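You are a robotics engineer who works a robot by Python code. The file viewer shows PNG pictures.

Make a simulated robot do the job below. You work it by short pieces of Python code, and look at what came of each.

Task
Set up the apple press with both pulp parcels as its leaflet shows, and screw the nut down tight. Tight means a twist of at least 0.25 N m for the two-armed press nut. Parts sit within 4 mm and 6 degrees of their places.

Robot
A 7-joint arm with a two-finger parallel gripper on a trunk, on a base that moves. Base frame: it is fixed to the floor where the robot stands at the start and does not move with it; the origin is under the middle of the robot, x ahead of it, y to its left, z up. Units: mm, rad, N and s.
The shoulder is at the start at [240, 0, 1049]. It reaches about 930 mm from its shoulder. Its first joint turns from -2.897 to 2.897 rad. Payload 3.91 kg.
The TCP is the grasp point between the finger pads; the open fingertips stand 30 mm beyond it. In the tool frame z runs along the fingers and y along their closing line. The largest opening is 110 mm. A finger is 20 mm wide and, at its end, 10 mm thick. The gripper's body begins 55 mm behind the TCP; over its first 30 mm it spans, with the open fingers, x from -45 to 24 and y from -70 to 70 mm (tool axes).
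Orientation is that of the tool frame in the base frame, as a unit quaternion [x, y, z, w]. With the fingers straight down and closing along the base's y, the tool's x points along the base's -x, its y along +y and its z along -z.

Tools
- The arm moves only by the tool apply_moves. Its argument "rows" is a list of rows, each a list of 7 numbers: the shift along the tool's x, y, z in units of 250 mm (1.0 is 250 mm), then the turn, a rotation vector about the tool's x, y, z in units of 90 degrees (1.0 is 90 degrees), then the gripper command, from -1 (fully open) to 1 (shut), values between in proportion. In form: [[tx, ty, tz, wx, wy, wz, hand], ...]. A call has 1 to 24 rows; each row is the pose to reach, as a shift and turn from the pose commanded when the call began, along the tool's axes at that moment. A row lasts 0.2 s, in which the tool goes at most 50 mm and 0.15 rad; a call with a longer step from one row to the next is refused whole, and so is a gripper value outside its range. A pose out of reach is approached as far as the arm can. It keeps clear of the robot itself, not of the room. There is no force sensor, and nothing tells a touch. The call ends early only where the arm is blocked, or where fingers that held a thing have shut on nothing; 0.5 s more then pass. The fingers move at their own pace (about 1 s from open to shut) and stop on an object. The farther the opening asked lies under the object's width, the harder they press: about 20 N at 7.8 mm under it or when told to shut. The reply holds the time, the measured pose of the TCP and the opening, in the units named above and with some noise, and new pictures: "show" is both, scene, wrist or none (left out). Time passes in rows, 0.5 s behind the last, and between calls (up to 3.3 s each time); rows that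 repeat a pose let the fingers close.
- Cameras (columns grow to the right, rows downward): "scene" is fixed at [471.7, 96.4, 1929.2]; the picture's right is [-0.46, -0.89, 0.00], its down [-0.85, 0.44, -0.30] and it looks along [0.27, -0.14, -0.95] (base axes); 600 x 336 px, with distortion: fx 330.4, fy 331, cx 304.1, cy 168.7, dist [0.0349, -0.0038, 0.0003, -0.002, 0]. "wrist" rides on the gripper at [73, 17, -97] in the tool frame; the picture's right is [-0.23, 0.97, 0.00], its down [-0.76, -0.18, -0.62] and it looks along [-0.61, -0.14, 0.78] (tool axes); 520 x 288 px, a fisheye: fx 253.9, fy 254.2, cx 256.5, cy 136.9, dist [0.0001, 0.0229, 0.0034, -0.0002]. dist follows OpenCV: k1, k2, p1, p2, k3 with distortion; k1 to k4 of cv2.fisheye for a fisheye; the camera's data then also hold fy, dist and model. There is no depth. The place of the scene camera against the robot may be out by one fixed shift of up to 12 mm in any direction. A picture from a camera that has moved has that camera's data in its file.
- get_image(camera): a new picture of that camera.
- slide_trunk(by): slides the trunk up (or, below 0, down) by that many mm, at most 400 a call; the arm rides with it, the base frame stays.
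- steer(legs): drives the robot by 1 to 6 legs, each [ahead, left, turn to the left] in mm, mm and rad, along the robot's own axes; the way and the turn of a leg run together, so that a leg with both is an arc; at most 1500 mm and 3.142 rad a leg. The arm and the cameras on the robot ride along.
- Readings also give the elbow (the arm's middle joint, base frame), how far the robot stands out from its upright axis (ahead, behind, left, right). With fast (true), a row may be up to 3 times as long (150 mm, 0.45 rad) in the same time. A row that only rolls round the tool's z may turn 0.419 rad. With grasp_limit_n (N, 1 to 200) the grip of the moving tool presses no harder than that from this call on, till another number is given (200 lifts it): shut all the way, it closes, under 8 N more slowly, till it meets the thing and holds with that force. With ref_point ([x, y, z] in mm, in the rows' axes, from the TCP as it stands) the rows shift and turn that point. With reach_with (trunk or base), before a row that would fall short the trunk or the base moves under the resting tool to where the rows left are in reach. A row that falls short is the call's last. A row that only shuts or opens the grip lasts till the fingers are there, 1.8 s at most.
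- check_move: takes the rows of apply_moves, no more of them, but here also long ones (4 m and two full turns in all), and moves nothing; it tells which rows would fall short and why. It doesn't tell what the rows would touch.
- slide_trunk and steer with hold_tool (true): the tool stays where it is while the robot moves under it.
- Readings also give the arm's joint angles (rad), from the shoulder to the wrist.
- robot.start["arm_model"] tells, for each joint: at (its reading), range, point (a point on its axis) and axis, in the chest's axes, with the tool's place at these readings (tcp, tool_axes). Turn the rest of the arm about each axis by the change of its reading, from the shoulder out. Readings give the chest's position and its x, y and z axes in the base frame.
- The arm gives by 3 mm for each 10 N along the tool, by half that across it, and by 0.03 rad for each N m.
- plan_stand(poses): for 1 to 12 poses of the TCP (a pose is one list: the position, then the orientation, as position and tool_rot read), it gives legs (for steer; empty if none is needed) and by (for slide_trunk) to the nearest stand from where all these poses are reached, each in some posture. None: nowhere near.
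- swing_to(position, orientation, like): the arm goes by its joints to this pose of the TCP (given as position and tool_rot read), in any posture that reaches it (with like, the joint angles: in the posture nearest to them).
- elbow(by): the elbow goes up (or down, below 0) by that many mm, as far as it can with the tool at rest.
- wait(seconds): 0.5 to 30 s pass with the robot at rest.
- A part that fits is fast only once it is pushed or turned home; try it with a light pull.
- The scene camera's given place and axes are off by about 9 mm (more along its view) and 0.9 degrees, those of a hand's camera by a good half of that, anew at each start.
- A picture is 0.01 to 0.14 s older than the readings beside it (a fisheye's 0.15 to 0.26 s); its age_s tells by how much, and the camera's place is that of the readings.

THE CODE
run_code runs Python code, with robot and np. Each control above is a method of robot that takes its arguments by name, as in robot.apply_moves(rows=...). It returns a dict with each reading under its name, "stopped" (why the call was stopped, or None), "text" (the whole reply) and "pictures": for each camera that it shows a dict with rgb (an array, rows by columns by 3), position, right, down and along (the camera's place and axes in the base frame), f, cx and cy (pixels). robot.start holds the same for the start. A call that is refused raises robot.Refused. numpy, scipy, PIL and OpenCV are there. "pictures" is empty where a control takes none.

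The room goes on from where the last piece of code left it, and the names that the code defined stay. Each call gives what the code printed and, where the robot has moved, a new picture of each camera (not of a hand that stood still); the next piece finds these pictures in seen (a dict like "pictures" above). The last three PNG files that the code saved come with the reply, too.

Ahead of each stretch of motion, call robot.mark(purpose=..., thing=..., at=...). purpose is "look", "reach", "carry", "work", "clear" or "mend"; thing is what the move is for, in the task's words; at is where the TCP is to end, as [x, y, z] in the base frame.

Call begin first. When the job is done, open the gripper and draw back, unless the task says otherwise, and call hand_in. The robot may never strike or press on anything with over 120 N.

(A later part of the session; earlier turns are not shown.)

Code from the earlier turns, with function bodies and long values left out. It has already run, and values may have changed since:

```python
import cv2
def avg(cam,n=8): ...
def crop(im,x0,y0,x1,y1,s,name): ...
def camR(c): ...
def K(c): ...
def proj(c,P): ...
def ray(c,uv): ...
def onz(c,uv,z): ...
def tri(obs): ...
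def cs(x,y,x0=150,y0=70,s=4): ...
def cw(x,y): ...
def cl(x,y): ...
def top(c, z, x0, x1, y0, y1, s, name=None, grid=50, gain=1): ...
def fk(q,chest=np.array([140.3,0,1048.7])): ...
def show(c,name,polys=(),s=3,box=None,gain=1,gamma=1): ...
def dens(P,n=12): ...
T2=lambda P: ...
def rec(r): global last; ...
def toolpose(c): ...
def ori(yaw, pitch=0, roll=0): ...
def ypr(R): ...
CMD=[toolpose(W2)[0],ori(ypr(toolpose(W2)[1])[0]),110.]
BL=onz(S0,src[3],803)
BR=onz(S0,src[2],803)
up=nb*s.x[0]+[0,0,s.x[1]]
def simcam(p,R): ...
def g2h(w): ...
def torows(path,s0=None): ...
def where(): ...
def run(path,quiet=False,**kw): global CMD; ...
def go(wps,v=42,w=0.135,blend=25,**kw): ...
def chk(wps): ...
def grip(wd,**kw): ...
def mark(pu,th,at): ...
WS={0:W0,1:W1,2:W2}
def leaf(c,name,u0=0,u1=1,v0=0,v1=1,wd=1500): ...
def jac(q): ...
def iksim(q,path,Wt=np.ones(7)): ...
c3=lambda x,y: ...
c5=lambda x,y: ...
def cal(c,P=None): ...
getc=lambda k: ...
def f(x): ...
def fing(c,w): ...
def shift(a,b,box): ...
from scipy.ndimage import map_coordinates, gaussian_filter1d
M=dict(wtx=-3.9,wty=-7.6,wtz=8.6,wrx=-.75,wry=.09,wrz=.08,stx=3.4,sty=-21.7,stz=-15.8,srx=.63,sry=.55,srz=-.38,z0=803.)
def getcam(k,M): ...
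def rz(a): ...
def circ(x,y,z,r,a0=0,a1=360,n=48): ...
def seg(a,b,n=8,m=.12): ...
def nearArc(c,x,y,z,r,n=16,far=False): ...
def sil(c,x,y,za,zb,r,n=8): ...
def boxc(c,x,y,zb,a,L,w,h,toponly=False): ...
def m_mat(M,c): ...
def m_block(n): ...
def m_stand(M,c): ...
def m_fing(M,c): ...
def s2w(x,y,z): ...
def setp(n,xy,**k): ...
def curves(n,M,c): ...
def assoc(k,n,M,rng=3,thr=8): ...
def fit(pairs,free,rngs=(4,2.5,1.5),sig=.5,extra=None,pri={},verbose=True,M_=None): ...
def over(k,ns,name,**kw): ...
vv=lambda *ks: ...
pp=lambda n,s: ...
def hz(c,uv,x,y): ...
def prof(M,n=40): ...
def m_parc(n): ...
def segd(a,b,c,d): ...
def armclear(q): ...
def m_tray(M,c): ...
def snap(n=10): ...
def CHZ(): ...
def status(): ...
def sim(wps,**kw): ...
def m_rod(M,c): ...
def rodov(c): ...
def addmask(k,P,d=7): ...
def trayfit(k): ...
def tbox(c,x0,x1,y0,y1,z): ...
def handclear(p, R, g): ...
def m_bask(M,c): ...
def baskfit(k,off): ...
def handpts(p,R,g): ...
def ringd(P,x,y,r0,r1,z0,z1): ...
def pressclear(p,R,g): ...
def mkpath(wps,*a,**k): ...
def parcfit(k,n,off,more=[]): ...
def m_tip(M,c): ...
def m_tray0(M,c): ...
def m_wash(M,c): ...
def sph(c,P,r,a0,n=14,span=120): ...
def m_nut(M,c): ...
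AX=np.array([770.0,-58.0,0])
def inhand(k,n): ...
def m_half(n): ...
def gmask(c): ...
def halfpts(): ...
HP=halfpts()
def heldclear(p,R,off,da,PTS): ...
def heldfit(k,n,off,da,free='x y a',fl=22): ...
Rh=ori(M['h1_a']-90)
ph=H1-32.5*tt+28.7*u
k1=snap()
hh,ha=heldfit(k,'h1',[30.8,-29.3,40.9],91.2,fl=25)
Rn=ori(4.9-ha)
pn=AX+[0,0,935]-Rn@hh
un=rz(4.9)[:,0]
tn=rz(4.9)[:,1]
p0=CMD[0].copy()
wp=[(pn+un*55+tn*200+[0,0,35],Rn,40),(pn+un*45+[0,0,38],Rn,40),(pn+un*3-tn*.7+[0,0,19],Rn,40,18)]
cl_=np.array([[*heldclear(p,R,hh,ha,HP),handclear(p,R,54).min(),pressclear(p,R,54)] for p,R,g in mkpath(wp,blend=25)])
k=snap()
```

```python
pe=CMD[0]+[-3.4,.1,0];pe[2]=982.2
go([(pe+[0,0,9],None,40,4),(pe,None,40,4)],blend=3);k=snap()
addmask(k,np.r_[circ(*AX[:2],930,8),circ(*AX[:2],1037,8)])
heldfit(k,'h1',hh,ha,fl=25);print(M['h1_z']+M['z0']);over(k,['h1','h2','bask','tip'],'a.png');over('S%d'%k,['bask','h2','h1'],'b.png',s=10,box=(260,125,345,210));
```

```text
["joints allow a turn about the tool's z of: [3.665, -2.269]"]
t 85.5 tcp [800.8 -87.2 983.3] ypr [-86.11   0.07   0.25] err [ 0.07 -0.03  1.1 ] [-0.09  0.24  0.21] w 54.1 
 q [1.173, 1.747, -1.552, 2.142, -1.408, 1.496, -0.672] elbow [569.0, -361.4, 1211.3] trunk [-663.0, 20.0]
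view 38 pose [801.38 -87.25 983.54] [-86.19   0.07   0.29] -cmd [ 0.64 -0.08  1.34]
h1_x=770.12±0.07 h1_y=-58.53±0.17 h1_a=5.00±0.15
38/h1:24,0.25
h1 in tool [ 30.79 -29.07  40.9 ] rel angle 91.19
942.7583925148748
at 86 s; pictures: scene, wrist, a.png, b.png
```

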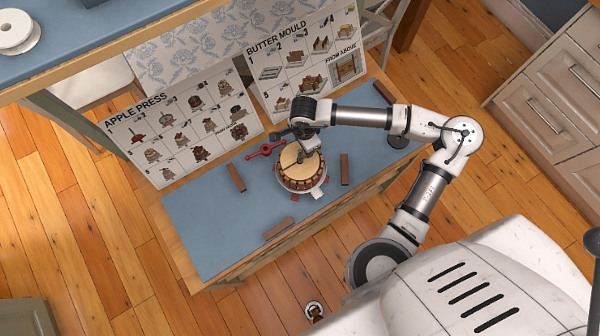

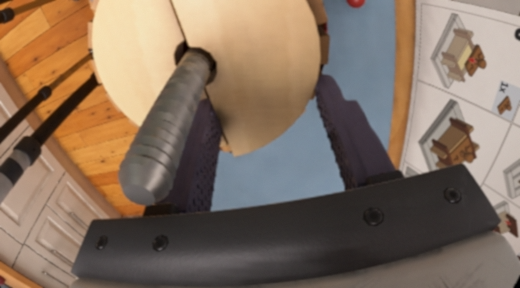

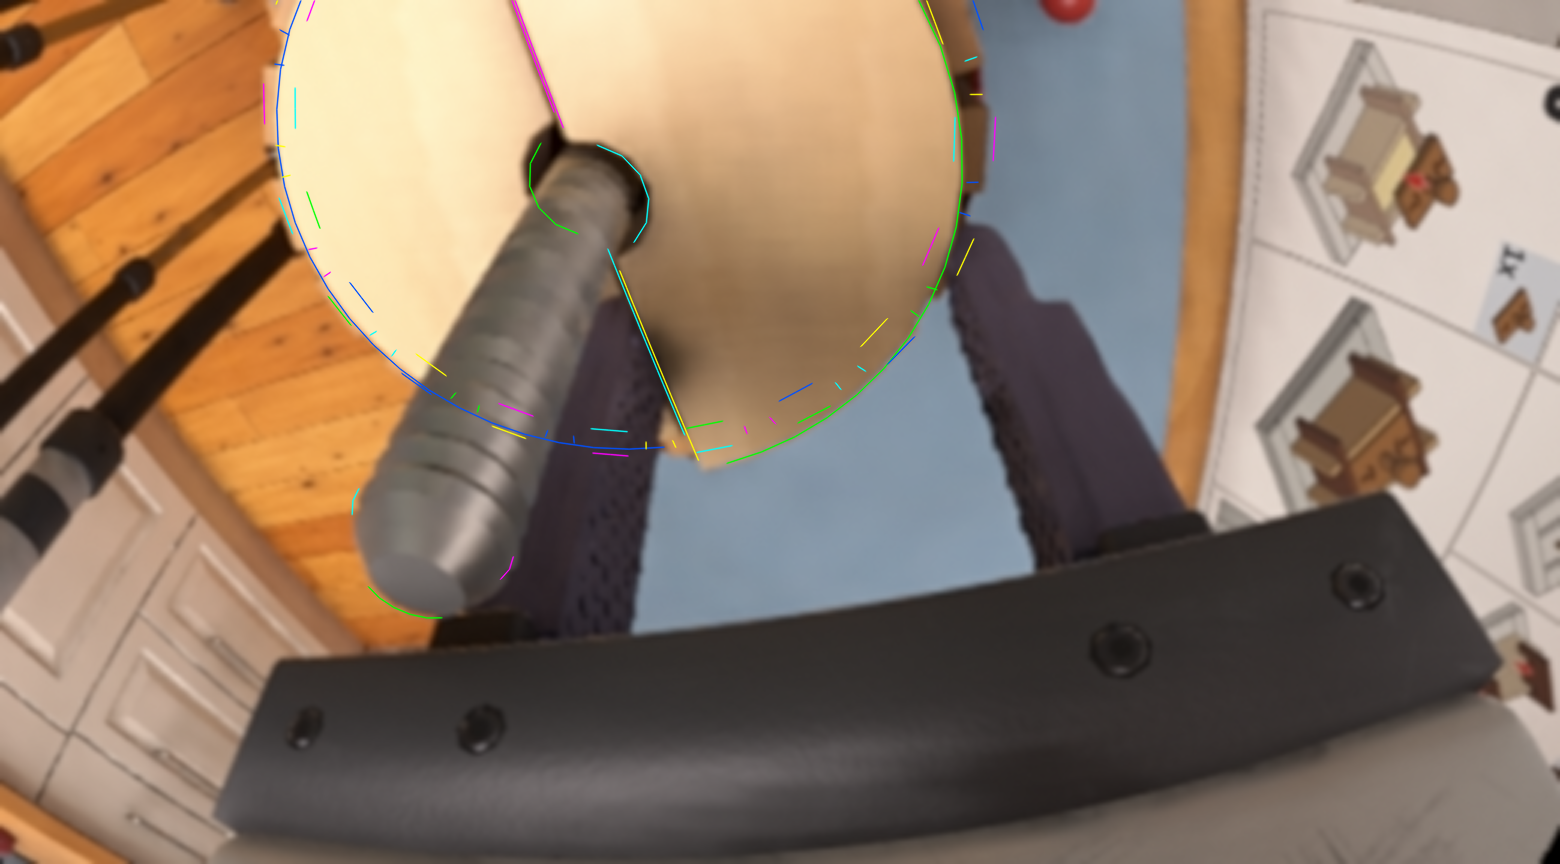

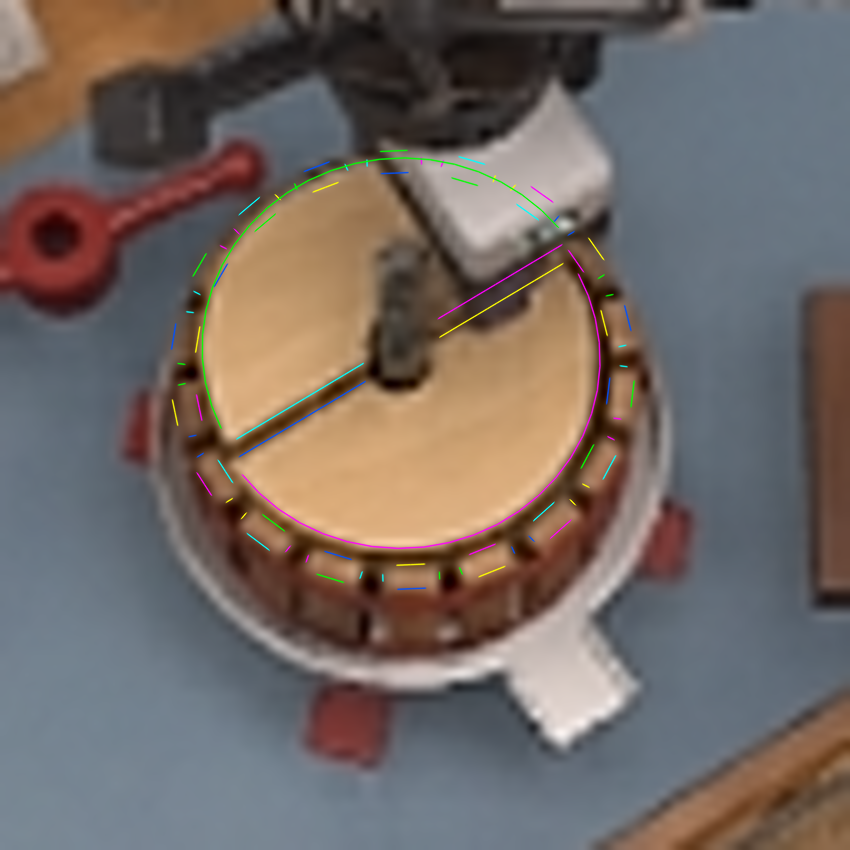

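```python
p0=CMD[0]+[-.5,.4,1.6]
mark('clear','second half board',p0+[8,-6,30])
run([(p0,Rn,40),(p0,Rn,40),(p0,Rn,62)],quiet=True)
go([(p0+[8,-8,28],None,62,25)]);k=snap()
addmask(k,np.r_[circ(*AX[:2],930,8),circ(*AX[:2],1037,8)])
M.update(h1_z=126,h2_z=126)
over(k,['h1','h2','tip'],'a.png');over('S%d'%k,['bask','h2','h1'],'b.png',s=10,box=(260,125,345,210));
```

```text
["joints allow a turn about the tool's z of: [3.665, -2.269]"]
["joints allow a turn about the tool's z of: [3.84, -2.269]"]
t 87.6 tcp [ 808.9  -94.4 1010.9] ypr [-86.19   0.25  -0.07] err [ 0.67  0.37 -0.9 ] [-0.24 -0.09  0.14] w 62.1 
 q [1.182, 1.778, -1.496, 2.105, -1.354, 1.532, -0.71] elbow [564.8, -361.9, 1222.8] trunk [-663.0, 20.0]
view 39 pose [ 809.33  -94.94 1011.86] [-86.2    0.19   0.05] -cmd [ 1.09 -0.17  0.06]
at 88 s; pictures: scene, wrist, a.png, b.png
```

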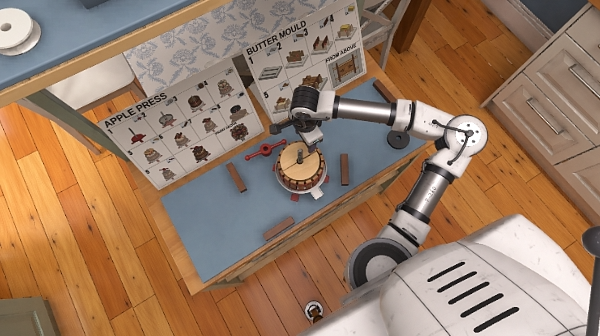

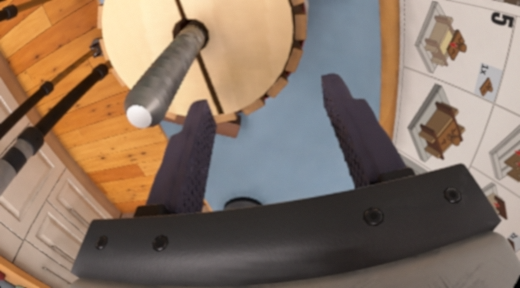

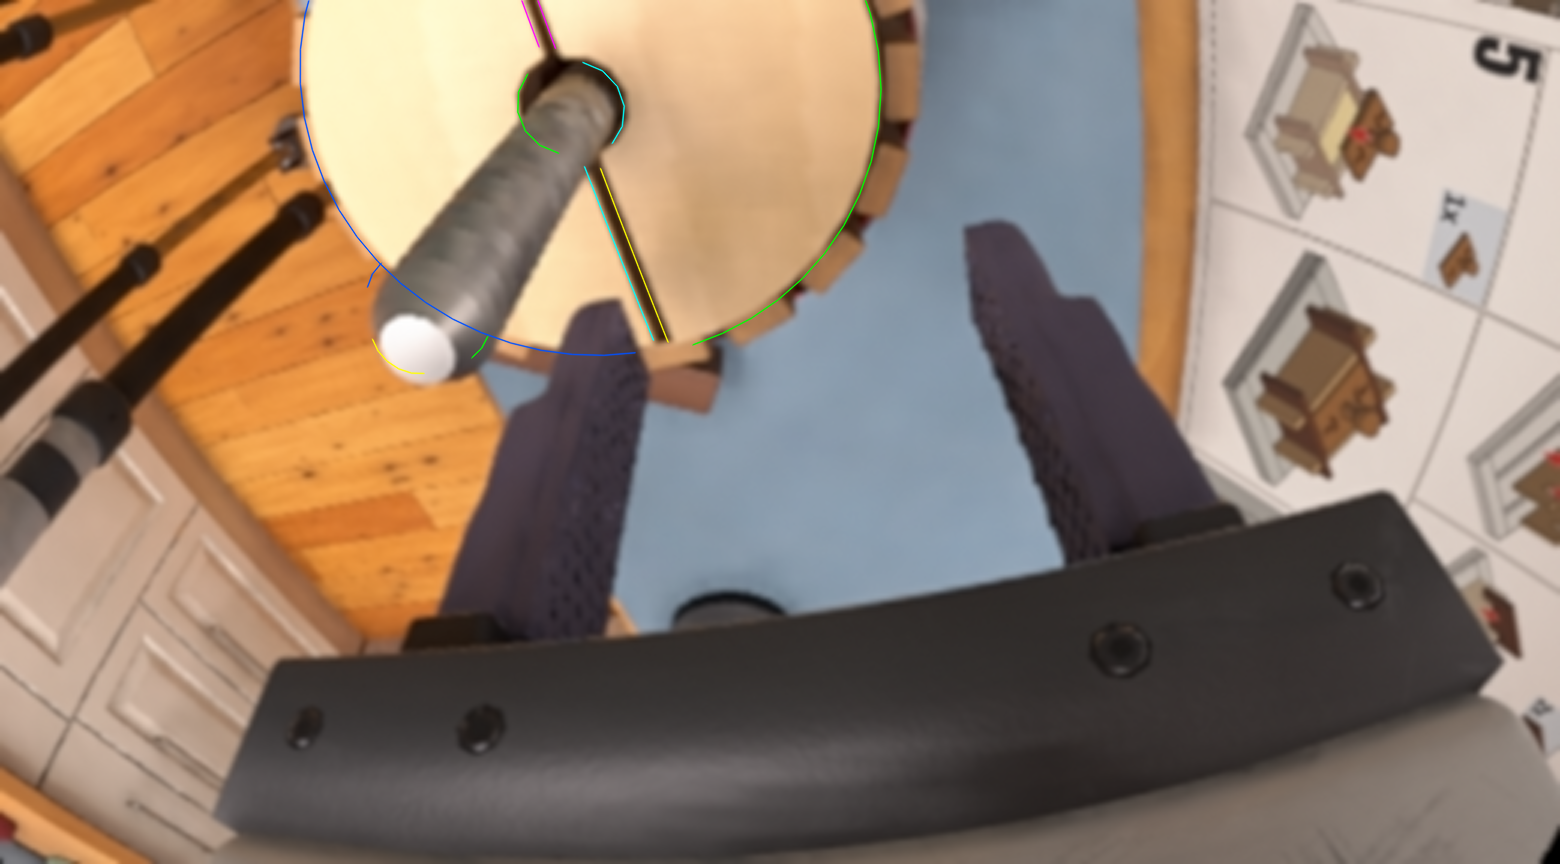

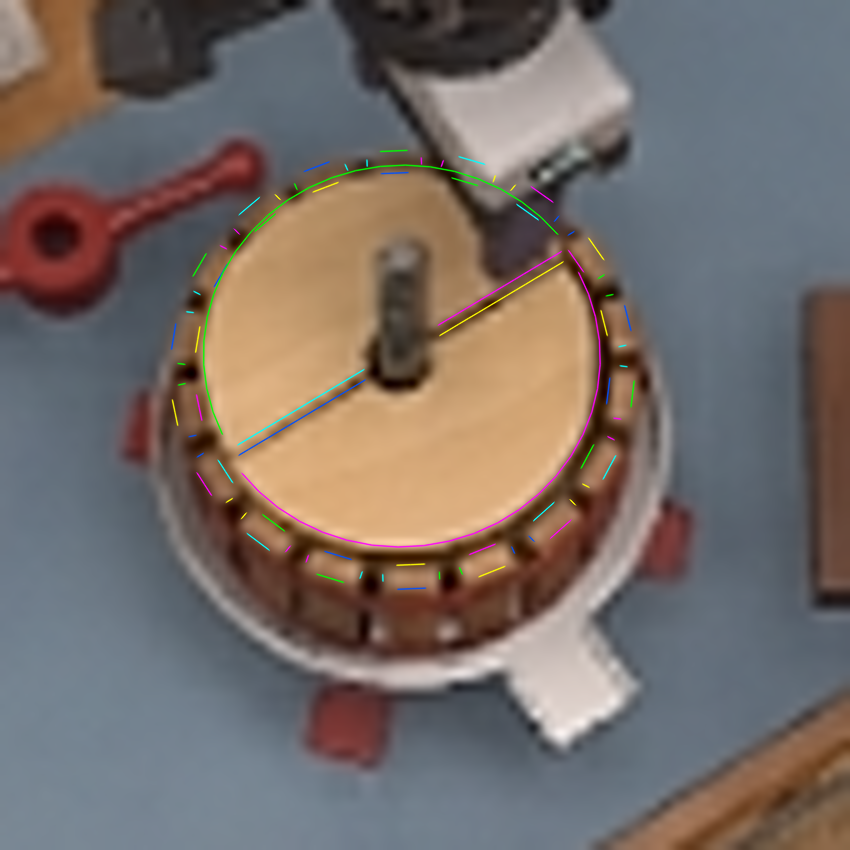

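```python
fit({39:['h1','h2'],'S39':['h1','h2']},pp('h1','x y z a')+pp('h2','x y z a'),rngs=(2,1.5))
# leaflet top view from several pictures
def leafim(c,u0,u1,v0,v1,wd):
    ht=int(wd*(v1-v0)*297/(u1-u0)/420);U,V=np.meshgrid(np.linspace(u0,u1,wd),np.linspace(v1,v0,ht))
    uv=proj(c,BL+U[...,None]*(BR-BL)+V[...,None]*up).astype(np.float32);return cv2.remap(c['rgbf'],uv[...,0],uv[...,1],cv2.INTER_CUBIC)
L3=leafim(WS[3],.73,.97,-.04,.27,1100)
import matplotlib
```

```text
h1_x=769.98±0.09 h1_y=-57.98±0.29 h1_z=124.34±0.40 h1_a=5.60±0.18 h2_x=768.38±0.15 h2_y=-56.98±0.26 h2_z=122.78±0.32 h2_a=-175.23±0.20
39/h1:29,0.11 39/h2:22,0.10 S39/h1:51,0.20 S39/h2:52,0.18
Traceback (most recent call last):
  File "code64", line 8, in <module>
    import matplotlib
ModuleNotFoundError: No module named 'matplotlib'
at 88 s; pictures: none, as the robot has not moved
```

```python
def edges(pr,thr=.5):
    g=gaussian_filter1d(pr,3,axis=0,order=1);m=np.linalg.norm(g,axis=1)
    return [(i,round(float(np.sign(g[i].sum())*m[i]),1)) for i in range(1,len(m)-1) if m[i]>m[i-1] and m[i]>=m[i+1] and m[i]>thr]
print('row 275',edges(L3[268:282].mean(0)));print('row 240',edges(L3[232:248].mean(0)));print('row 610',edges(L3[603:617].mean(0)));print('row 400',edges(L3[395:405].mean(0)))
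print('col 375',edges(L3[:,368:382].mean(1)));print('col 712',edges(L3[:,705:719].mean(1)));print('col 520',edges(L3[:,515:530].mean(1)))
p0=CMD[0].copy()
for dy in(0,-180):
    Rb=ori(M['bD_a']+dy);pb=np.array([M['bD_x'],M['bD_y'],0])-23*Rb[:,0]
    sim([(p0+[20,-60,0],None,50),(pb+[0,0,920],Rb,45),(pb+[0,0,848],Rb,45)])
```

```text
row 275 [(232, -5.2), (263, 0.6), (292, -2.8), (324, 1.0), (366, 1.9), (401, -3.9), (496, 2.7), (503, 2.7), (587, -2.4), (597, -2.4), (694, 3.4), (732, -2.6), (757, 0.5), (773, -0.6), (803, 2.8), (827, -1.2), (863, 5.9)]
row 240 [(247, -5.4), (255, -5.9), (283, 1.2), (317, -2.4), (363, 1.9), (392, -2.6), (495, 3.9), (598, -3.8), (698, 2.2), (738, -1.7), (777, 3.1), (810, -1.9), (837, 6.5), (848, 5.8)]
row 610 [(231, -6.8), (261, 1.7), (289, -3.2), (312, 1.3), (333, -0.8), (364, 2.7), (394, -3.3), (399, -3.3), (494, 3.4), (588, -3.0), (597, -2.8), (685, 2.8), (694, 3.1), (734, -1.8), (749, -0.8), (769, -0.6), (796, 2.0), (822, 0.7), (853, 4.4), (865, 4.2), (879, 2.0)]
row 400 [(192, -6.3), (241, -2.7), (263, 1.8), (299, 1.1), (365, -1.3), (377, -1.8), (388, -1.8), (453, 0.6), (467, 1.1), (478, 1.2), (610, -1.2), (692, 3.6), (729, -0.8), (765, 0.9), (788, -0.9), (805, -0.7), (823, -1.7), (850, 2.0), (894, 6.2)]
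col 375 [(8, -7.3), (35, 8.6), (134, -6.3), (163, 0.9), (189, -3.0), (223, 1.9), (242, 0.6), (263, 1.6), (296, -3.6), (396, 3.1), (418, -2.4), (466, 1.9), (495, -2.5), (589, 3.7), (619, -2.3), (641, 1.0), (669, -2.1), (694, 3.4), (722, -2.0), (751, 7.3), (925, -2.7), (948, 1.9), (999, 3.0)]
col 712 [(131, -7.9), (159, 2.2), (186, -3.6), (219, 1.5), (266, 2.3), (297, -4.4), (391, 3.8), (420, -3.2), (468, 2.2), (493, -2.5), (590, 3.8), (622, -1.2), (631, -1.1), (648, -0.9), (661, -1.9), (694, 2.6), (753, 4.6), (930, -2.3), (951, 2.0)]
col 520 [(6, 2.2), (14, 2.2), (26, 2.0), (92, -8.1), (117, 2.4), (139, -4.8), (162, 1.7), (191, 3.6), (287, -4.6), (356, 2.1), (422, 2.1), (456, -2.1), (479, 1.2), (514, -2.1), (593, 4.9), (689, -2.4), (698, -2.1), (713, -1.4), (746, 3.8), (873, -0.7), (902, 4.9), (929, -1.3), (953, 1.6)]
rows 18 q end [ 1.1   1.46 -1.67  0.83 -1.58  1.42 -3.  ] elbow [ 593.18 -351.86 1106.71] min arm-rod 194 lim margin [1.54 0.4  0.89 0.49 1.28 0.45 0.  ] err 0.0
rows 17 q end [ 1.26  1.52 -1.77  1.06 -1.52  1.37 -0.34] elbow [ 543.37 -380.27 1123.12] min arm-rod 194 lim margin [1.48 0.4  0.79 0.49 1.35 0.46 2.12] err 0.0
at 88 s; pictures: none, as the robot has not moved
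```

```python
Rb=ori(M['bD_a']-180);pb=np.array([M['bD_x'],M['bD_y'],0])-23*Rb[:,0]
wp=[(p0+[20,-60,0],ori(-92),50),(pb+[0,0,900],Rb,42),(pb+[0,0,848.5],Rb,42,28)]
def clear(wp,hm=8,**kw):
    sim(wp,**kw);pa=mkpath(wp,**kw);h_=np.array([handclear(*p).min() for p in pa]);q_=np.array([pressclear(*p) for p in pa]);print(np.round(h_),np.round(q_));assert h_.min()>hm and q_.min()>hm;return pa
pa=clear(wp,blend=35)
mark('reach','first lower block',pb+[0,0,848.5])
run(pa,quiet=True);k1=snap()
fit({k1:['bD']},pp('bD','x y a'),rngs=(6,4,2,1.5));o,da=inhand(k1,'bD')
over(k1,['bD','mat'],'a.png');
```

```text
rows 16 q end [ 1.26  1.52 -1.77  1.06 -1.51  1.37 -0.34] elbow [ 543.39 -380.31 1123.77] min arm-rod 194 lim margin [1.49 0.39 0.79 0.49 1.35 0.47 2.22] err 0.0
[ 38.  66.  79. 101. 133. 167. 196. 226. 257. 289. 322. 354. 371. 374. 374. 374.] [ 40.  40.  52.  73.  99. 125. 147. 170. 197. 226. 257. 287. 299. 298. 296. 296.]
["joints allow a turn about the tool's z of: [3.316, -2.618]"]
view 40 pose [ 882.76 -483.64  848.51] [-171.9     0.25    0.03] -cmd [0.19 0.89 0.01]
bD_x=905.74±0.20 bD_y=-480.59±0.07 bD_a=7.93±0.16
40/bD:21,0.11
bD in tool [23.34  0.24 37.43] rel angle 179.83
at 91 s; pictures: scene, wrist, a.png
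```

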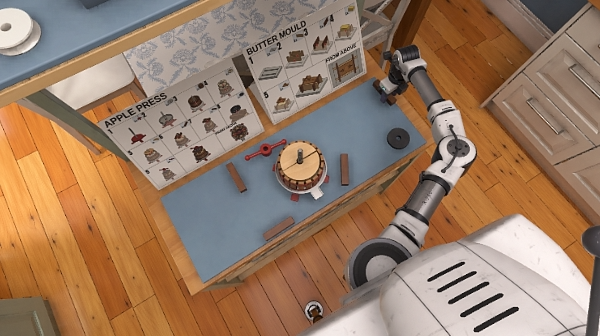

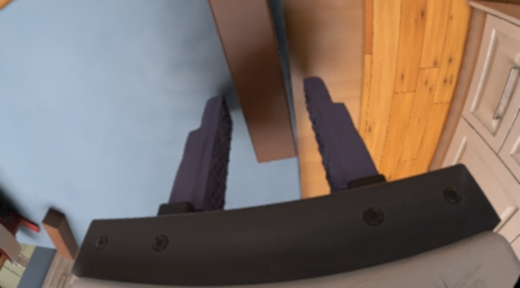

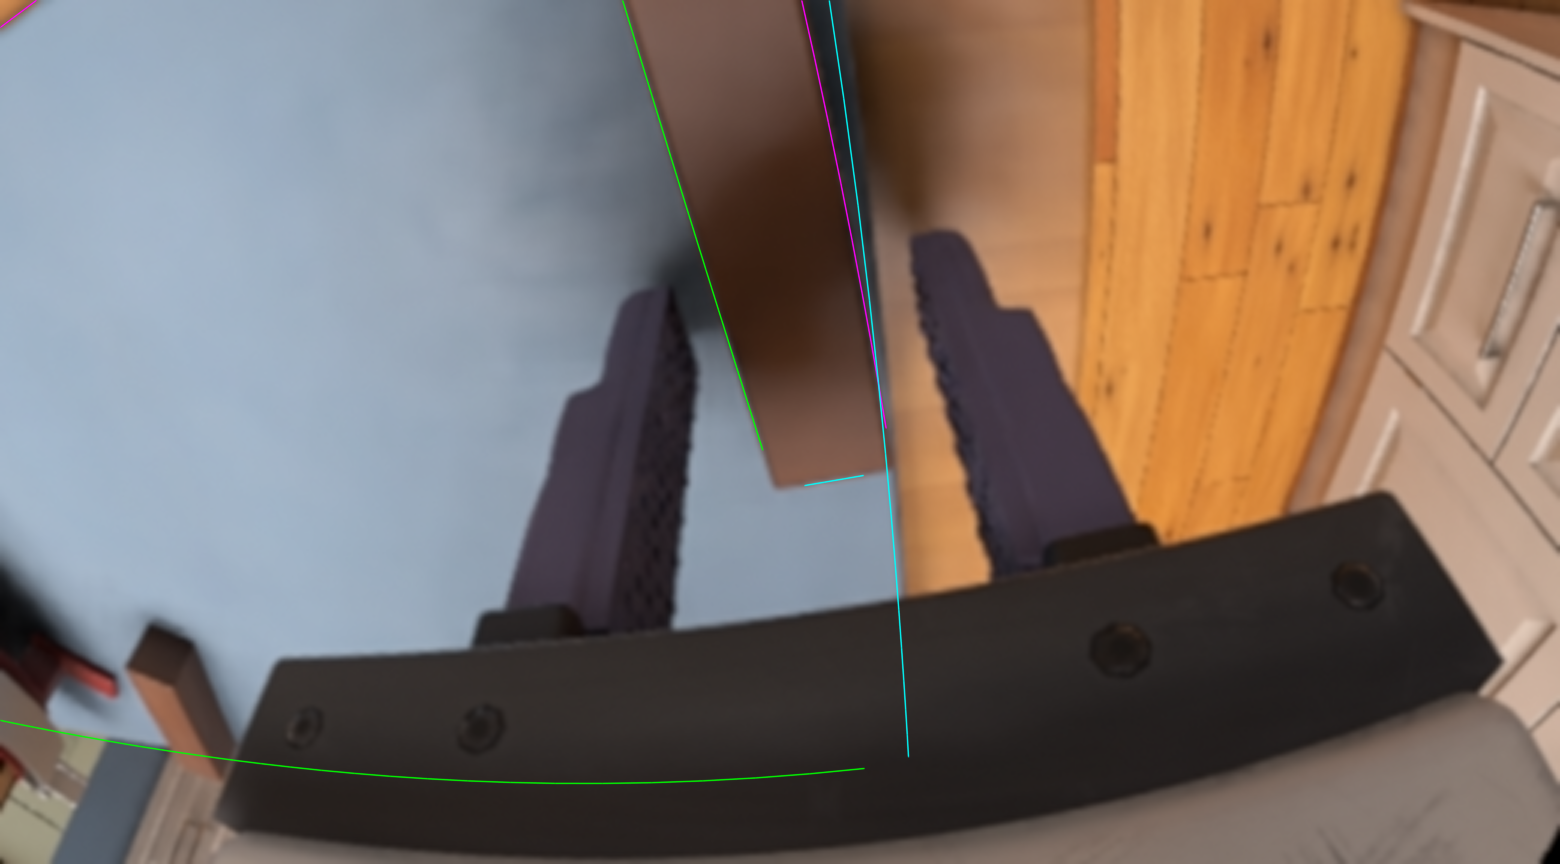

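```python
def m_block(n): return lambda M,c: boxc(c,M[n+'_x'],M[n+'_y'],M['z0']+M.get(n+'_z',0),M[n+'_a'],M['b_L'],M['b_w'],M['b_h'])
BP=np.array([[x,y,z] for x in np.linspace(-55,55,38) for y in(-11.6,0,11.6) for z in(0,22.5)])
grip(8,quiet=True);print(last['gripper_width']);k=snap()
bh,ba=heldfit(k,'bD',[23.3,0,37.5],180,fl=15)
U=rz(4.9)[:,0];T_=rz(4.9)[:,1]
Rn=ori(4.9-180);pn=AX-24.5*T_+[0,0,951]-Rn@bh;p0=CMD[0].copy()
wp=[(p0+[-2,5,35],None,8,28),(pn-T_*130+[15,0,35],Rn,8),(pn-T_*2+[0,0,18],Rn,8,35),(pn,Rn,8,9)]
pa=clear(wp,hm=-6,blend=25);print(np.round([min(heldclear(p,R,bh,ba,BP)) for p,R,g in pa]))
assert 20<last['gripper_width']<26
mark('carry','first lower block',pn)
run(pa);k=snap();addmask(k,np.r_[circ(*AX[:2],950,8),circ(*AX[:2],1037,8)])
heldfit(k,'bD',bh,ba,fl=15)
def rel(n):
    d=np.array([M[n+'_x'],M[n+'_y'],0])-AX;print(n,'along',round(d@U,1),'across',round(d@T_,1),'z',round(M['z0']+M.get(n+'_z',0),1),'angle',round((M.get(n+'_a',4.9)-4.9+45)%90-45,1))
rel('bD');over(k,['bD','h1','h2','tip'],'a.png');over('S%d'%k,['bD','h2','h1'],'b.png',s=10,box=(260,125,345,210));
```

```text
["joints allow a turn about the tool's z of: [3.316, -2.618]"]
23.3
view 41 pose [ 882.74 -483.58  848.53] [-171.88    0.24    0.03] -cmd [0.16 0.95 0.03]
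bD_x=903.95±0.21 bD_y=-480.25±0.12 bD_a=8.09±0.25
41/bD:11,0.09
bD in tool [21.63 -0.28 37.51] rel angle 179.97
rows 17 q end [ 1.27  1.88 -1.57  2.31 -1.34  1.36  0.93] elbow [ 533.81 -366.59 1259.43] min arm-rod 159 lim margin [1.37 0.27 0.79 0.26 1.37 0.54 2.08] err 0.0
[372. 357. 323. 287. 252. 217. 182. 147. 116.  86.  55.  27.  17.   7.   2.  -2.  -3.] [295. 286. 257. 224. 193. 166. 145. 126.  98.  74.  51.  41.  37.  33.  26.  22.  22.]
[337. 323. 289. 254. 220. 189. 161. 127.  97.  71.  45.  34.  25.   7.   6.   5.   5.]
["joints allow a turn about the tool's z of: [2.094, -3.84]"]
t 95.4 tcp [750.8 -84.1 989.2] ypr [-174.84    0.01   -0.11] err [0.24 0.44 0.69] [-0.11 -0.    0.26] w 23.3 
 q [1.271, 1.859, -1.553, 2.307, -1.344, 1.393, 0.929] elbow [533.7, -366.5, 1252.2] trunk [-663.0, 20.0]
view 42 pose [750.89 -84.06 989.64] [-174.88    0.03   -0.08] -cmd [0.33 0.48 1.14]
bD_x=772.58±0.22 bD_y=-81.71±0.14 bD_a=4.96±0.26
42/bD:9,0.25
bD in tool [21.83 -0.46 37.51] rel angle 179.83
bD along 0.5 across -23.8 z 952.1 angle 0.1
at 95 s; pictures: scene, wrist, a.png, b.png
```

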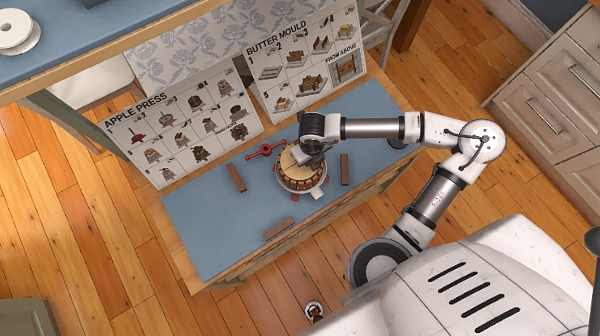

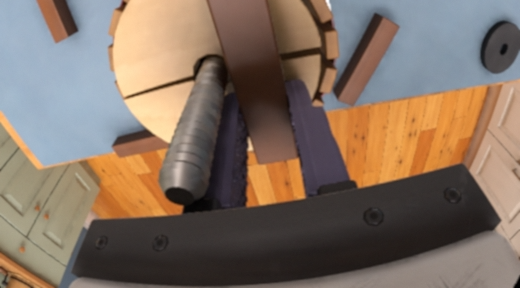

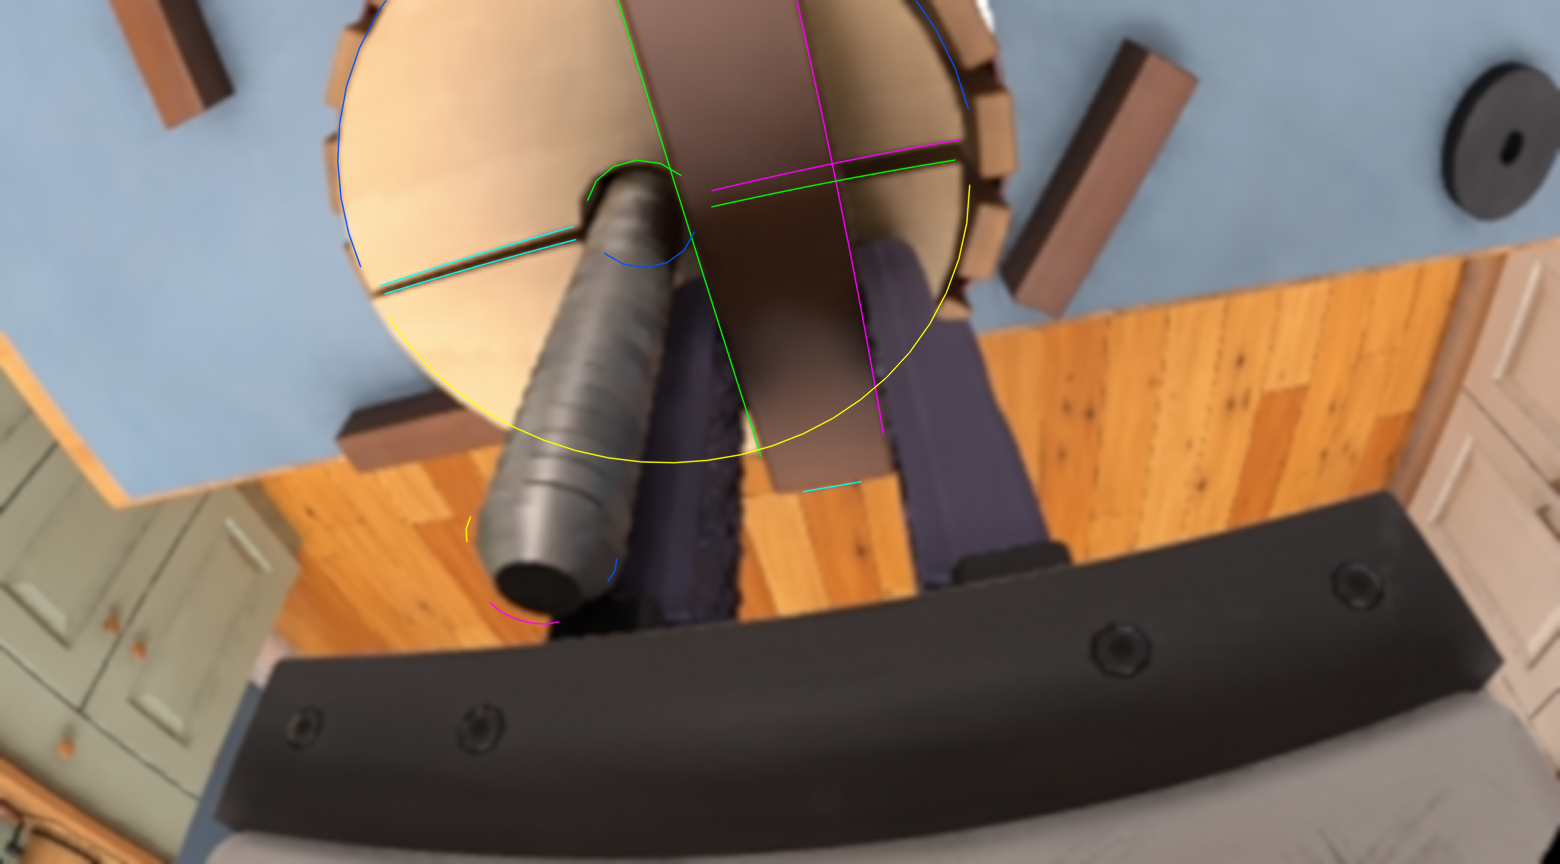

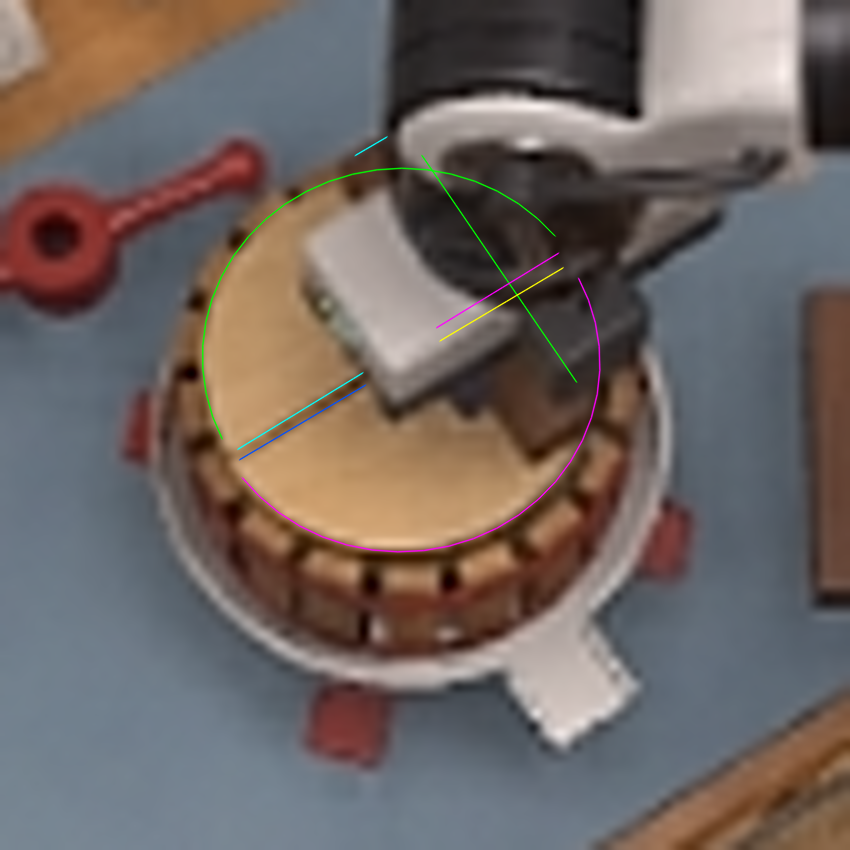

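```python
p0=CMD[0].copy()
mark('clear','first lower block',p0+[-5,0,100])
grip(33,quiet=True)
Rb=ori(M['bA_a']-180);pb=np.array([M['bA_x'],M['bA_y'],0])-24.5*Rb[:,0]
wp=[(p0-6*U+[0,0,22],None,33,22),(p0-6*U+[0,5,102],None,33),(p0+[25,85,102],Rb,42),(pb+[0,0,915],Rb,42),(pb+[0,0,849.5],Rb,42,28)]
pa=clear(wp,hm=0,blend=25,eout=(.5,.12,.01))
mark('reach','second lower block',pb+[0,0,849.5])
run(pa,quiet=True);k1=snap()
fit({k1:['bA']},pp('bA','x y a'),rngs=(6,4,2,1.5));o,da=inhand(k1,'bA')
over(k1,['bA','mat'],'a.png');status()
```

```text
["joints allow a turn about the tool's z of: [2.094, -3.84]"]
rows 16 q end [ 0.45  1.73 -1.94  1.87 -1.53  1.17  1.33] elbow [ 735.26 -175.83 1191.96] min arm-rod 99 lim margin [1.55 0.15 0.63 0.25 1.34 0.49 1.68] err 0.0
[  7.  10.  10.  22.  18.  32.  54.  62.  82. 109. 134. 142. 142. 142. 142. 142.] [ 29.  61. 101. 121. 118. 104.  73.  46.  46.  67.  72.  71.  71.  67.  65.  65.]
["joints allow a turn about the tool's z of: [1.92, -4.189]"]
view 43 pose [832.6  145.22 849.72] [-176.57   -0.18    0.11] -cmd [0.3  0.75 0.22]
bA_x=855.85±0.20 bA_y=145.57±0.07 bA_a=3.52±0.18
43/bA:21,0.20
bA in tool [23.11  1.11 38.81] rel angle 180.09
t 99.6 tcp [832.2 145.  850.1] ypr [-176.56   -0.12    0.11] err [-0.1   0.53  0.6 ] [ 0.12 -0.11  0.25] w 42.1 
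 q [0.482, 1.634, -1.861, 1.871, -1.599, 1.272, 1.326] elbow [736.6, -185.0, 1160.6] trunk [-663.0, 20.0]
at 100 s; pictures: scene, wrist, a.png
```

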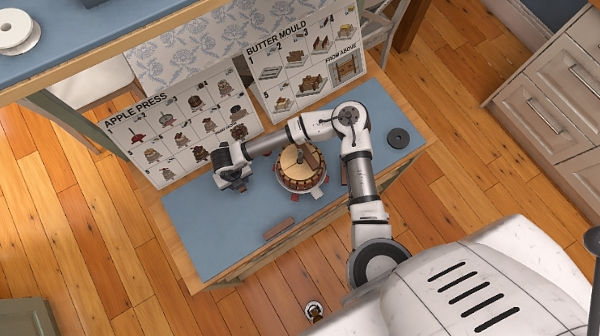

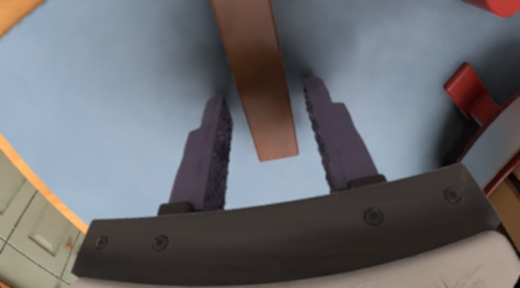

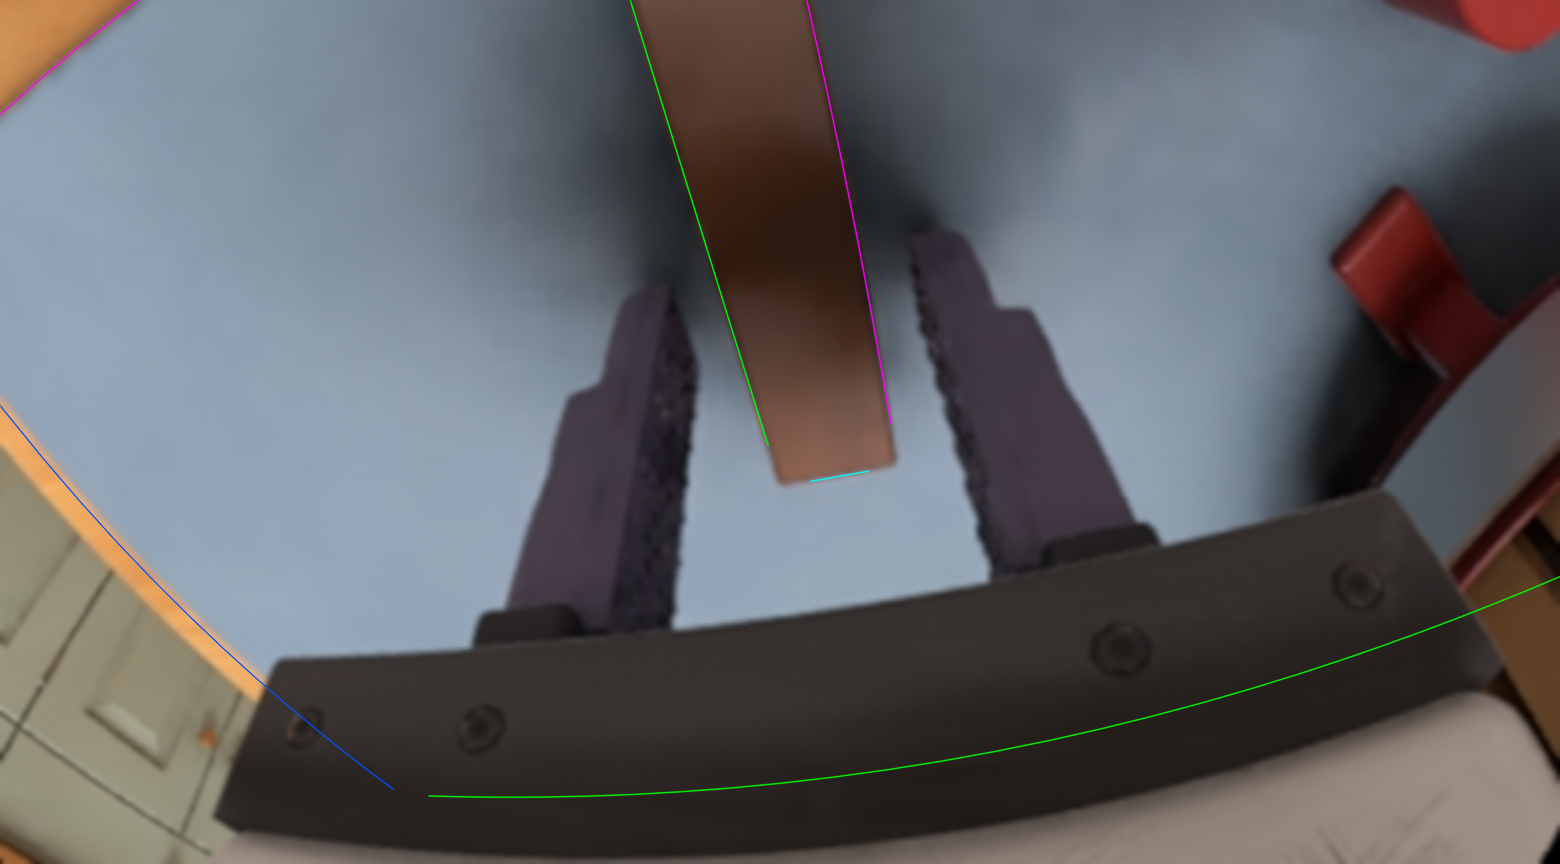

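```python
grip(8,quiet=True);print(last['gripper_width']);k=snap()
bh,ba=heldfit(k,'bA',[23.1,0,38.8],180,fl=16)
Rn=ori(4.9-180-.2);pn=AX+24.5*T_+[0,0,951.5]-Rn@bh;p0=CMD[0].copy()
wp=[(p0+[0,0,40],None,8,30),(pn+T_*125+[45,0,28],Rn,8),(pn+T_*2+[0,0,18],Rn,8,35),(pn,Rn,8,9)]
pa=clear(wp,hm=-4,blend=25);hc=np.array([min(heldclear(p,R,bh,ba,BP)) for p,R,g in pa]);print(np.round(hc))
assert 20<last['gripper_width']<26 and hc.min()>4
mark('carry','second lower block',pn)
run(pa);k=snap();addmask(k,np.r_[circ(*AX[:2],950,8),circ(*AX[:2],1037,8)])
heldfit(k,'bA',bh,ba,fl=16)
rel('bA');over(k,['bA','bD','tip'],'a.png');over('S%d'%k,['bD','bA'],'b.png',s=10,box=(260,125,345,210));
```

```text
["joints allow a turn about the tool's z of: [1.92, -4.189]"]
23.0
view 44 pose [832.06 144.86 849.59] [-176.55   -0.16    0.1 ] -cmd [-0.24  0.39  0.09]
bA_x=854.66±0.20 bA_y=146.34±0.12 bA_a=3.18±0.25
44/bA:13,0.16
bA in tool [22.54 -0.05 38.8 ] rel angle 179.73
rows 13 q end [ 1.14  1.81 -1.53  2.33 -1.37  1.44  1.1 ] elbow [ 576.35 -352.81 1235.38] min arm-rod 93 lim margin [1.72 0.3  0.73 0.24 1.29 0.55 1.68] err 0.0
[142. 137. 121. 105.  90.  75.  47.  24.  17.   7.   4.  -1.  -2.] [71. 67. 67. 79. 72. 64. 45. 40. 37. 34. 27. 24. 23.]
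[105. 100.  87.  83.  71.  60.  38.  31.  23.   7.   6.   5.   5.]
["joints allow a turn about the tool's z of: [1.92, -4.014]"]
t 103.4 tcp [745.7 -34.1 990.6] ypr [-175.07   -0.      0.11] err [0.26 1.39 0.3 ] [0.11 0.   0.23] w 23.0 
 q [1.141, 1.798, -1.517, 2.327, -1.365, 1.452, 1.093] elbow [577.3, -350.6, 1232.1] trunk [-663.0, 20.0]
view 45 pose [745.73 -34.04 990.85] [-175.07    0.03    0.15] -cmd [0.28 1.44 0.55]
bA_x=767.89±0.21 bA_y=-32.01±0.16 bA_a=4.80±0.44
45/bA:11,0.11
bA in tool [22.28 -0.02 38.8 ] rel angle 179.87
bA along 0.1 across 26.1 z 952.0 angle -0.1
at 103 s; pictures: scene, wrist, a.png, b.png
```

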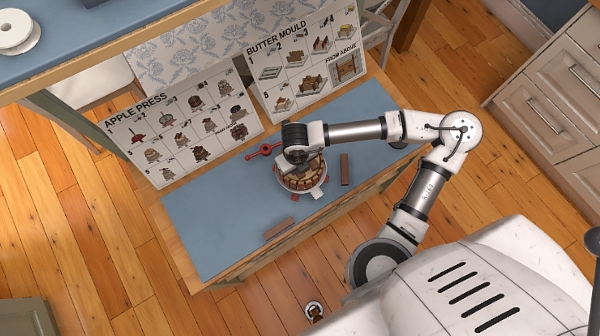

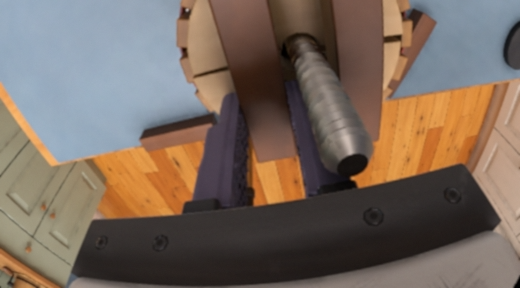

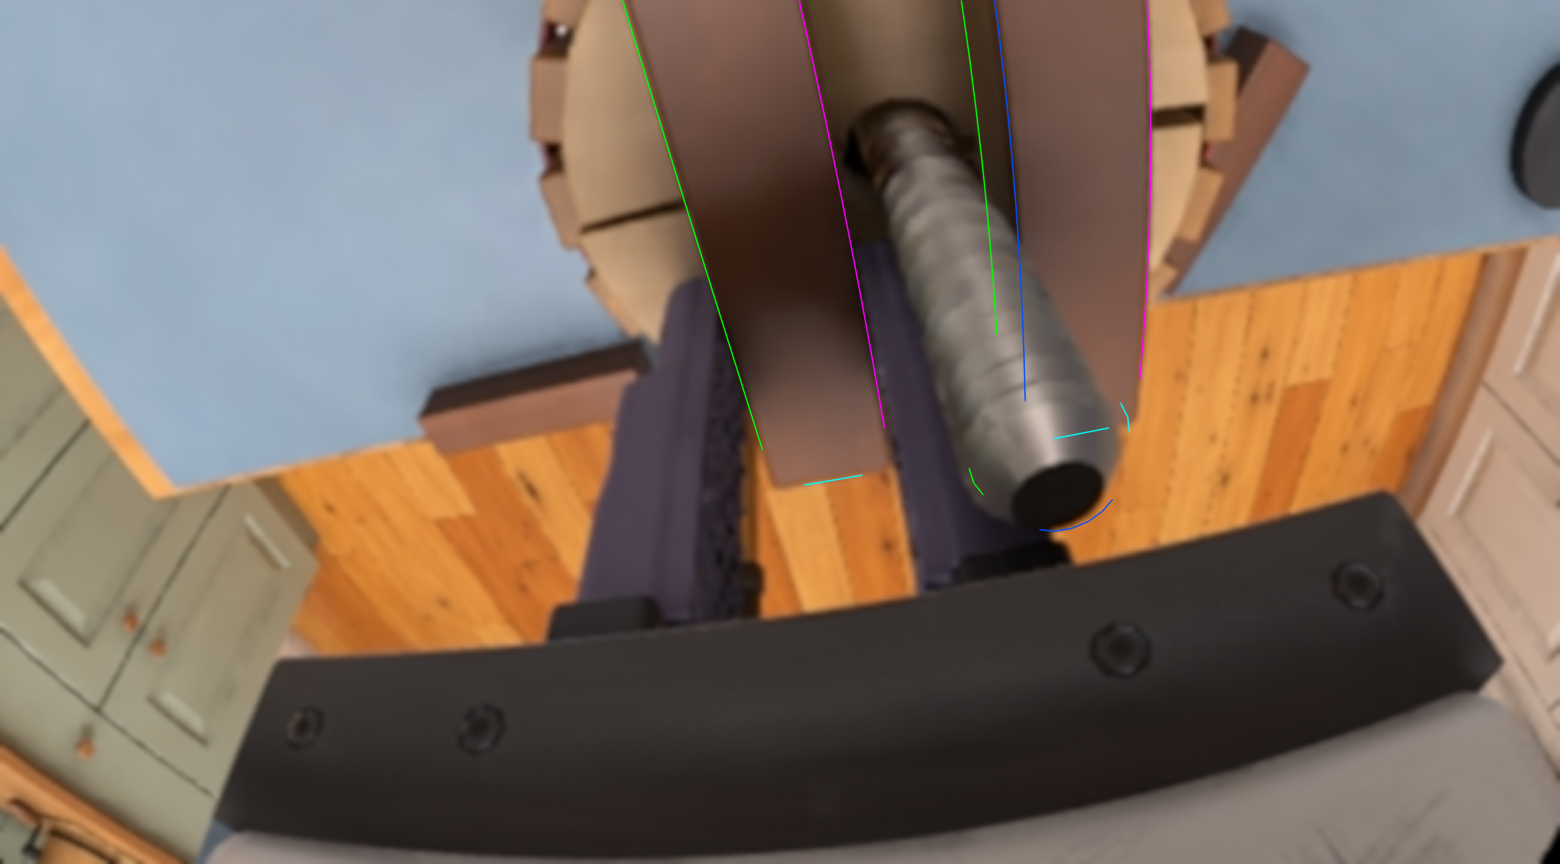

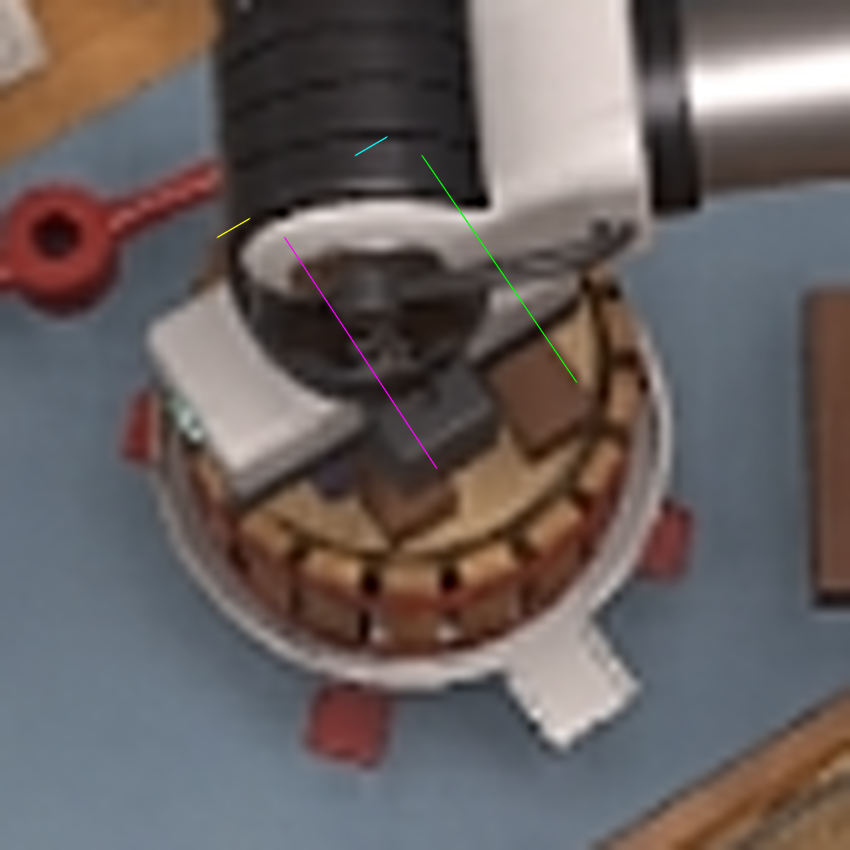

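```python
p0=CMD[0].copy()
mark('clear','second lower block',p0+[-8,0,30])
grip(33,quiet=True)
def pressclear(p,R,g):
    P=handpts(p,R,g);return min(ringd(P,*AX[:2],0,74,850,952),ringd(P,*AX[:2],0,87,850,874),ringd(P,*(AX-100*U)[:2],0,22,850,874))
Rb=ori(M['bB_a']-180)
for s in(-23,25):
    pb=np.array([M['bB_x'],M['bB_y'],0])+s*Rb[:,0]
    wp=[(p0-8*U+[0,0,30],None,33,22),(p0+[-50,65,35],ori(-150),42),(pb+[0,0,900],Rb,42),(pb+[0,0,849.5],Rb,42,28)]
    pa=clear(wp,hm=0,blend=20);chk([(p,R) for p,R,g in pa])
```

```text
["joints allow a turn about the tool's z of: [1.92, -4.014]"]
rows 17 q end [ 0.77  1.59 -1.94  2.54 -1.87  1.35  0.12] elbow [ 679.43 -278.03 1143.49] min arm-rod 115 lim margin [1.71 0.34 0.63 0.   1.   0.51 1.91] err 2.4
[  8.  14.  27.  40.  55.  63.  66.  71.  77.  85.  93. 104. 115. 124. 125. 125. 125.] [21. 37. 40. 42. 41. 35. 30. 32. 36. 42. 47. 38. 36. 40. 41. 41. 41.]
would fall short: row 13, 14 (row 13: joint 4 at its end (1 is at the shoulder); short by 9.0 mm and 0.07 rad; another posture of the arm reaches the last pose; with reach_with the robot looks for a place from which the rows are in reach)
rows 17 q end [ 0.59  1.59 -1.92  2.48 -1.83  1.34  0.24] elbow [ 717.18 -221.66 1145.44] min arm-rod 96 lim margin [1.71 0.34 0.65 0.05 1.03 0.51 1.91] err 0.0
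[  8.  14.  27.  40.  56.  66.  74.  83.  94. 107. 121. 137. 155. 164. 165. 165. 165.] [21. 37. 40. 42. 41. 37. 37. 45. 53. 65. 61. 63. 72. 82. 83. 78. 77.]
every row is in reach
at 104 s; pictures: scene, wrist
```

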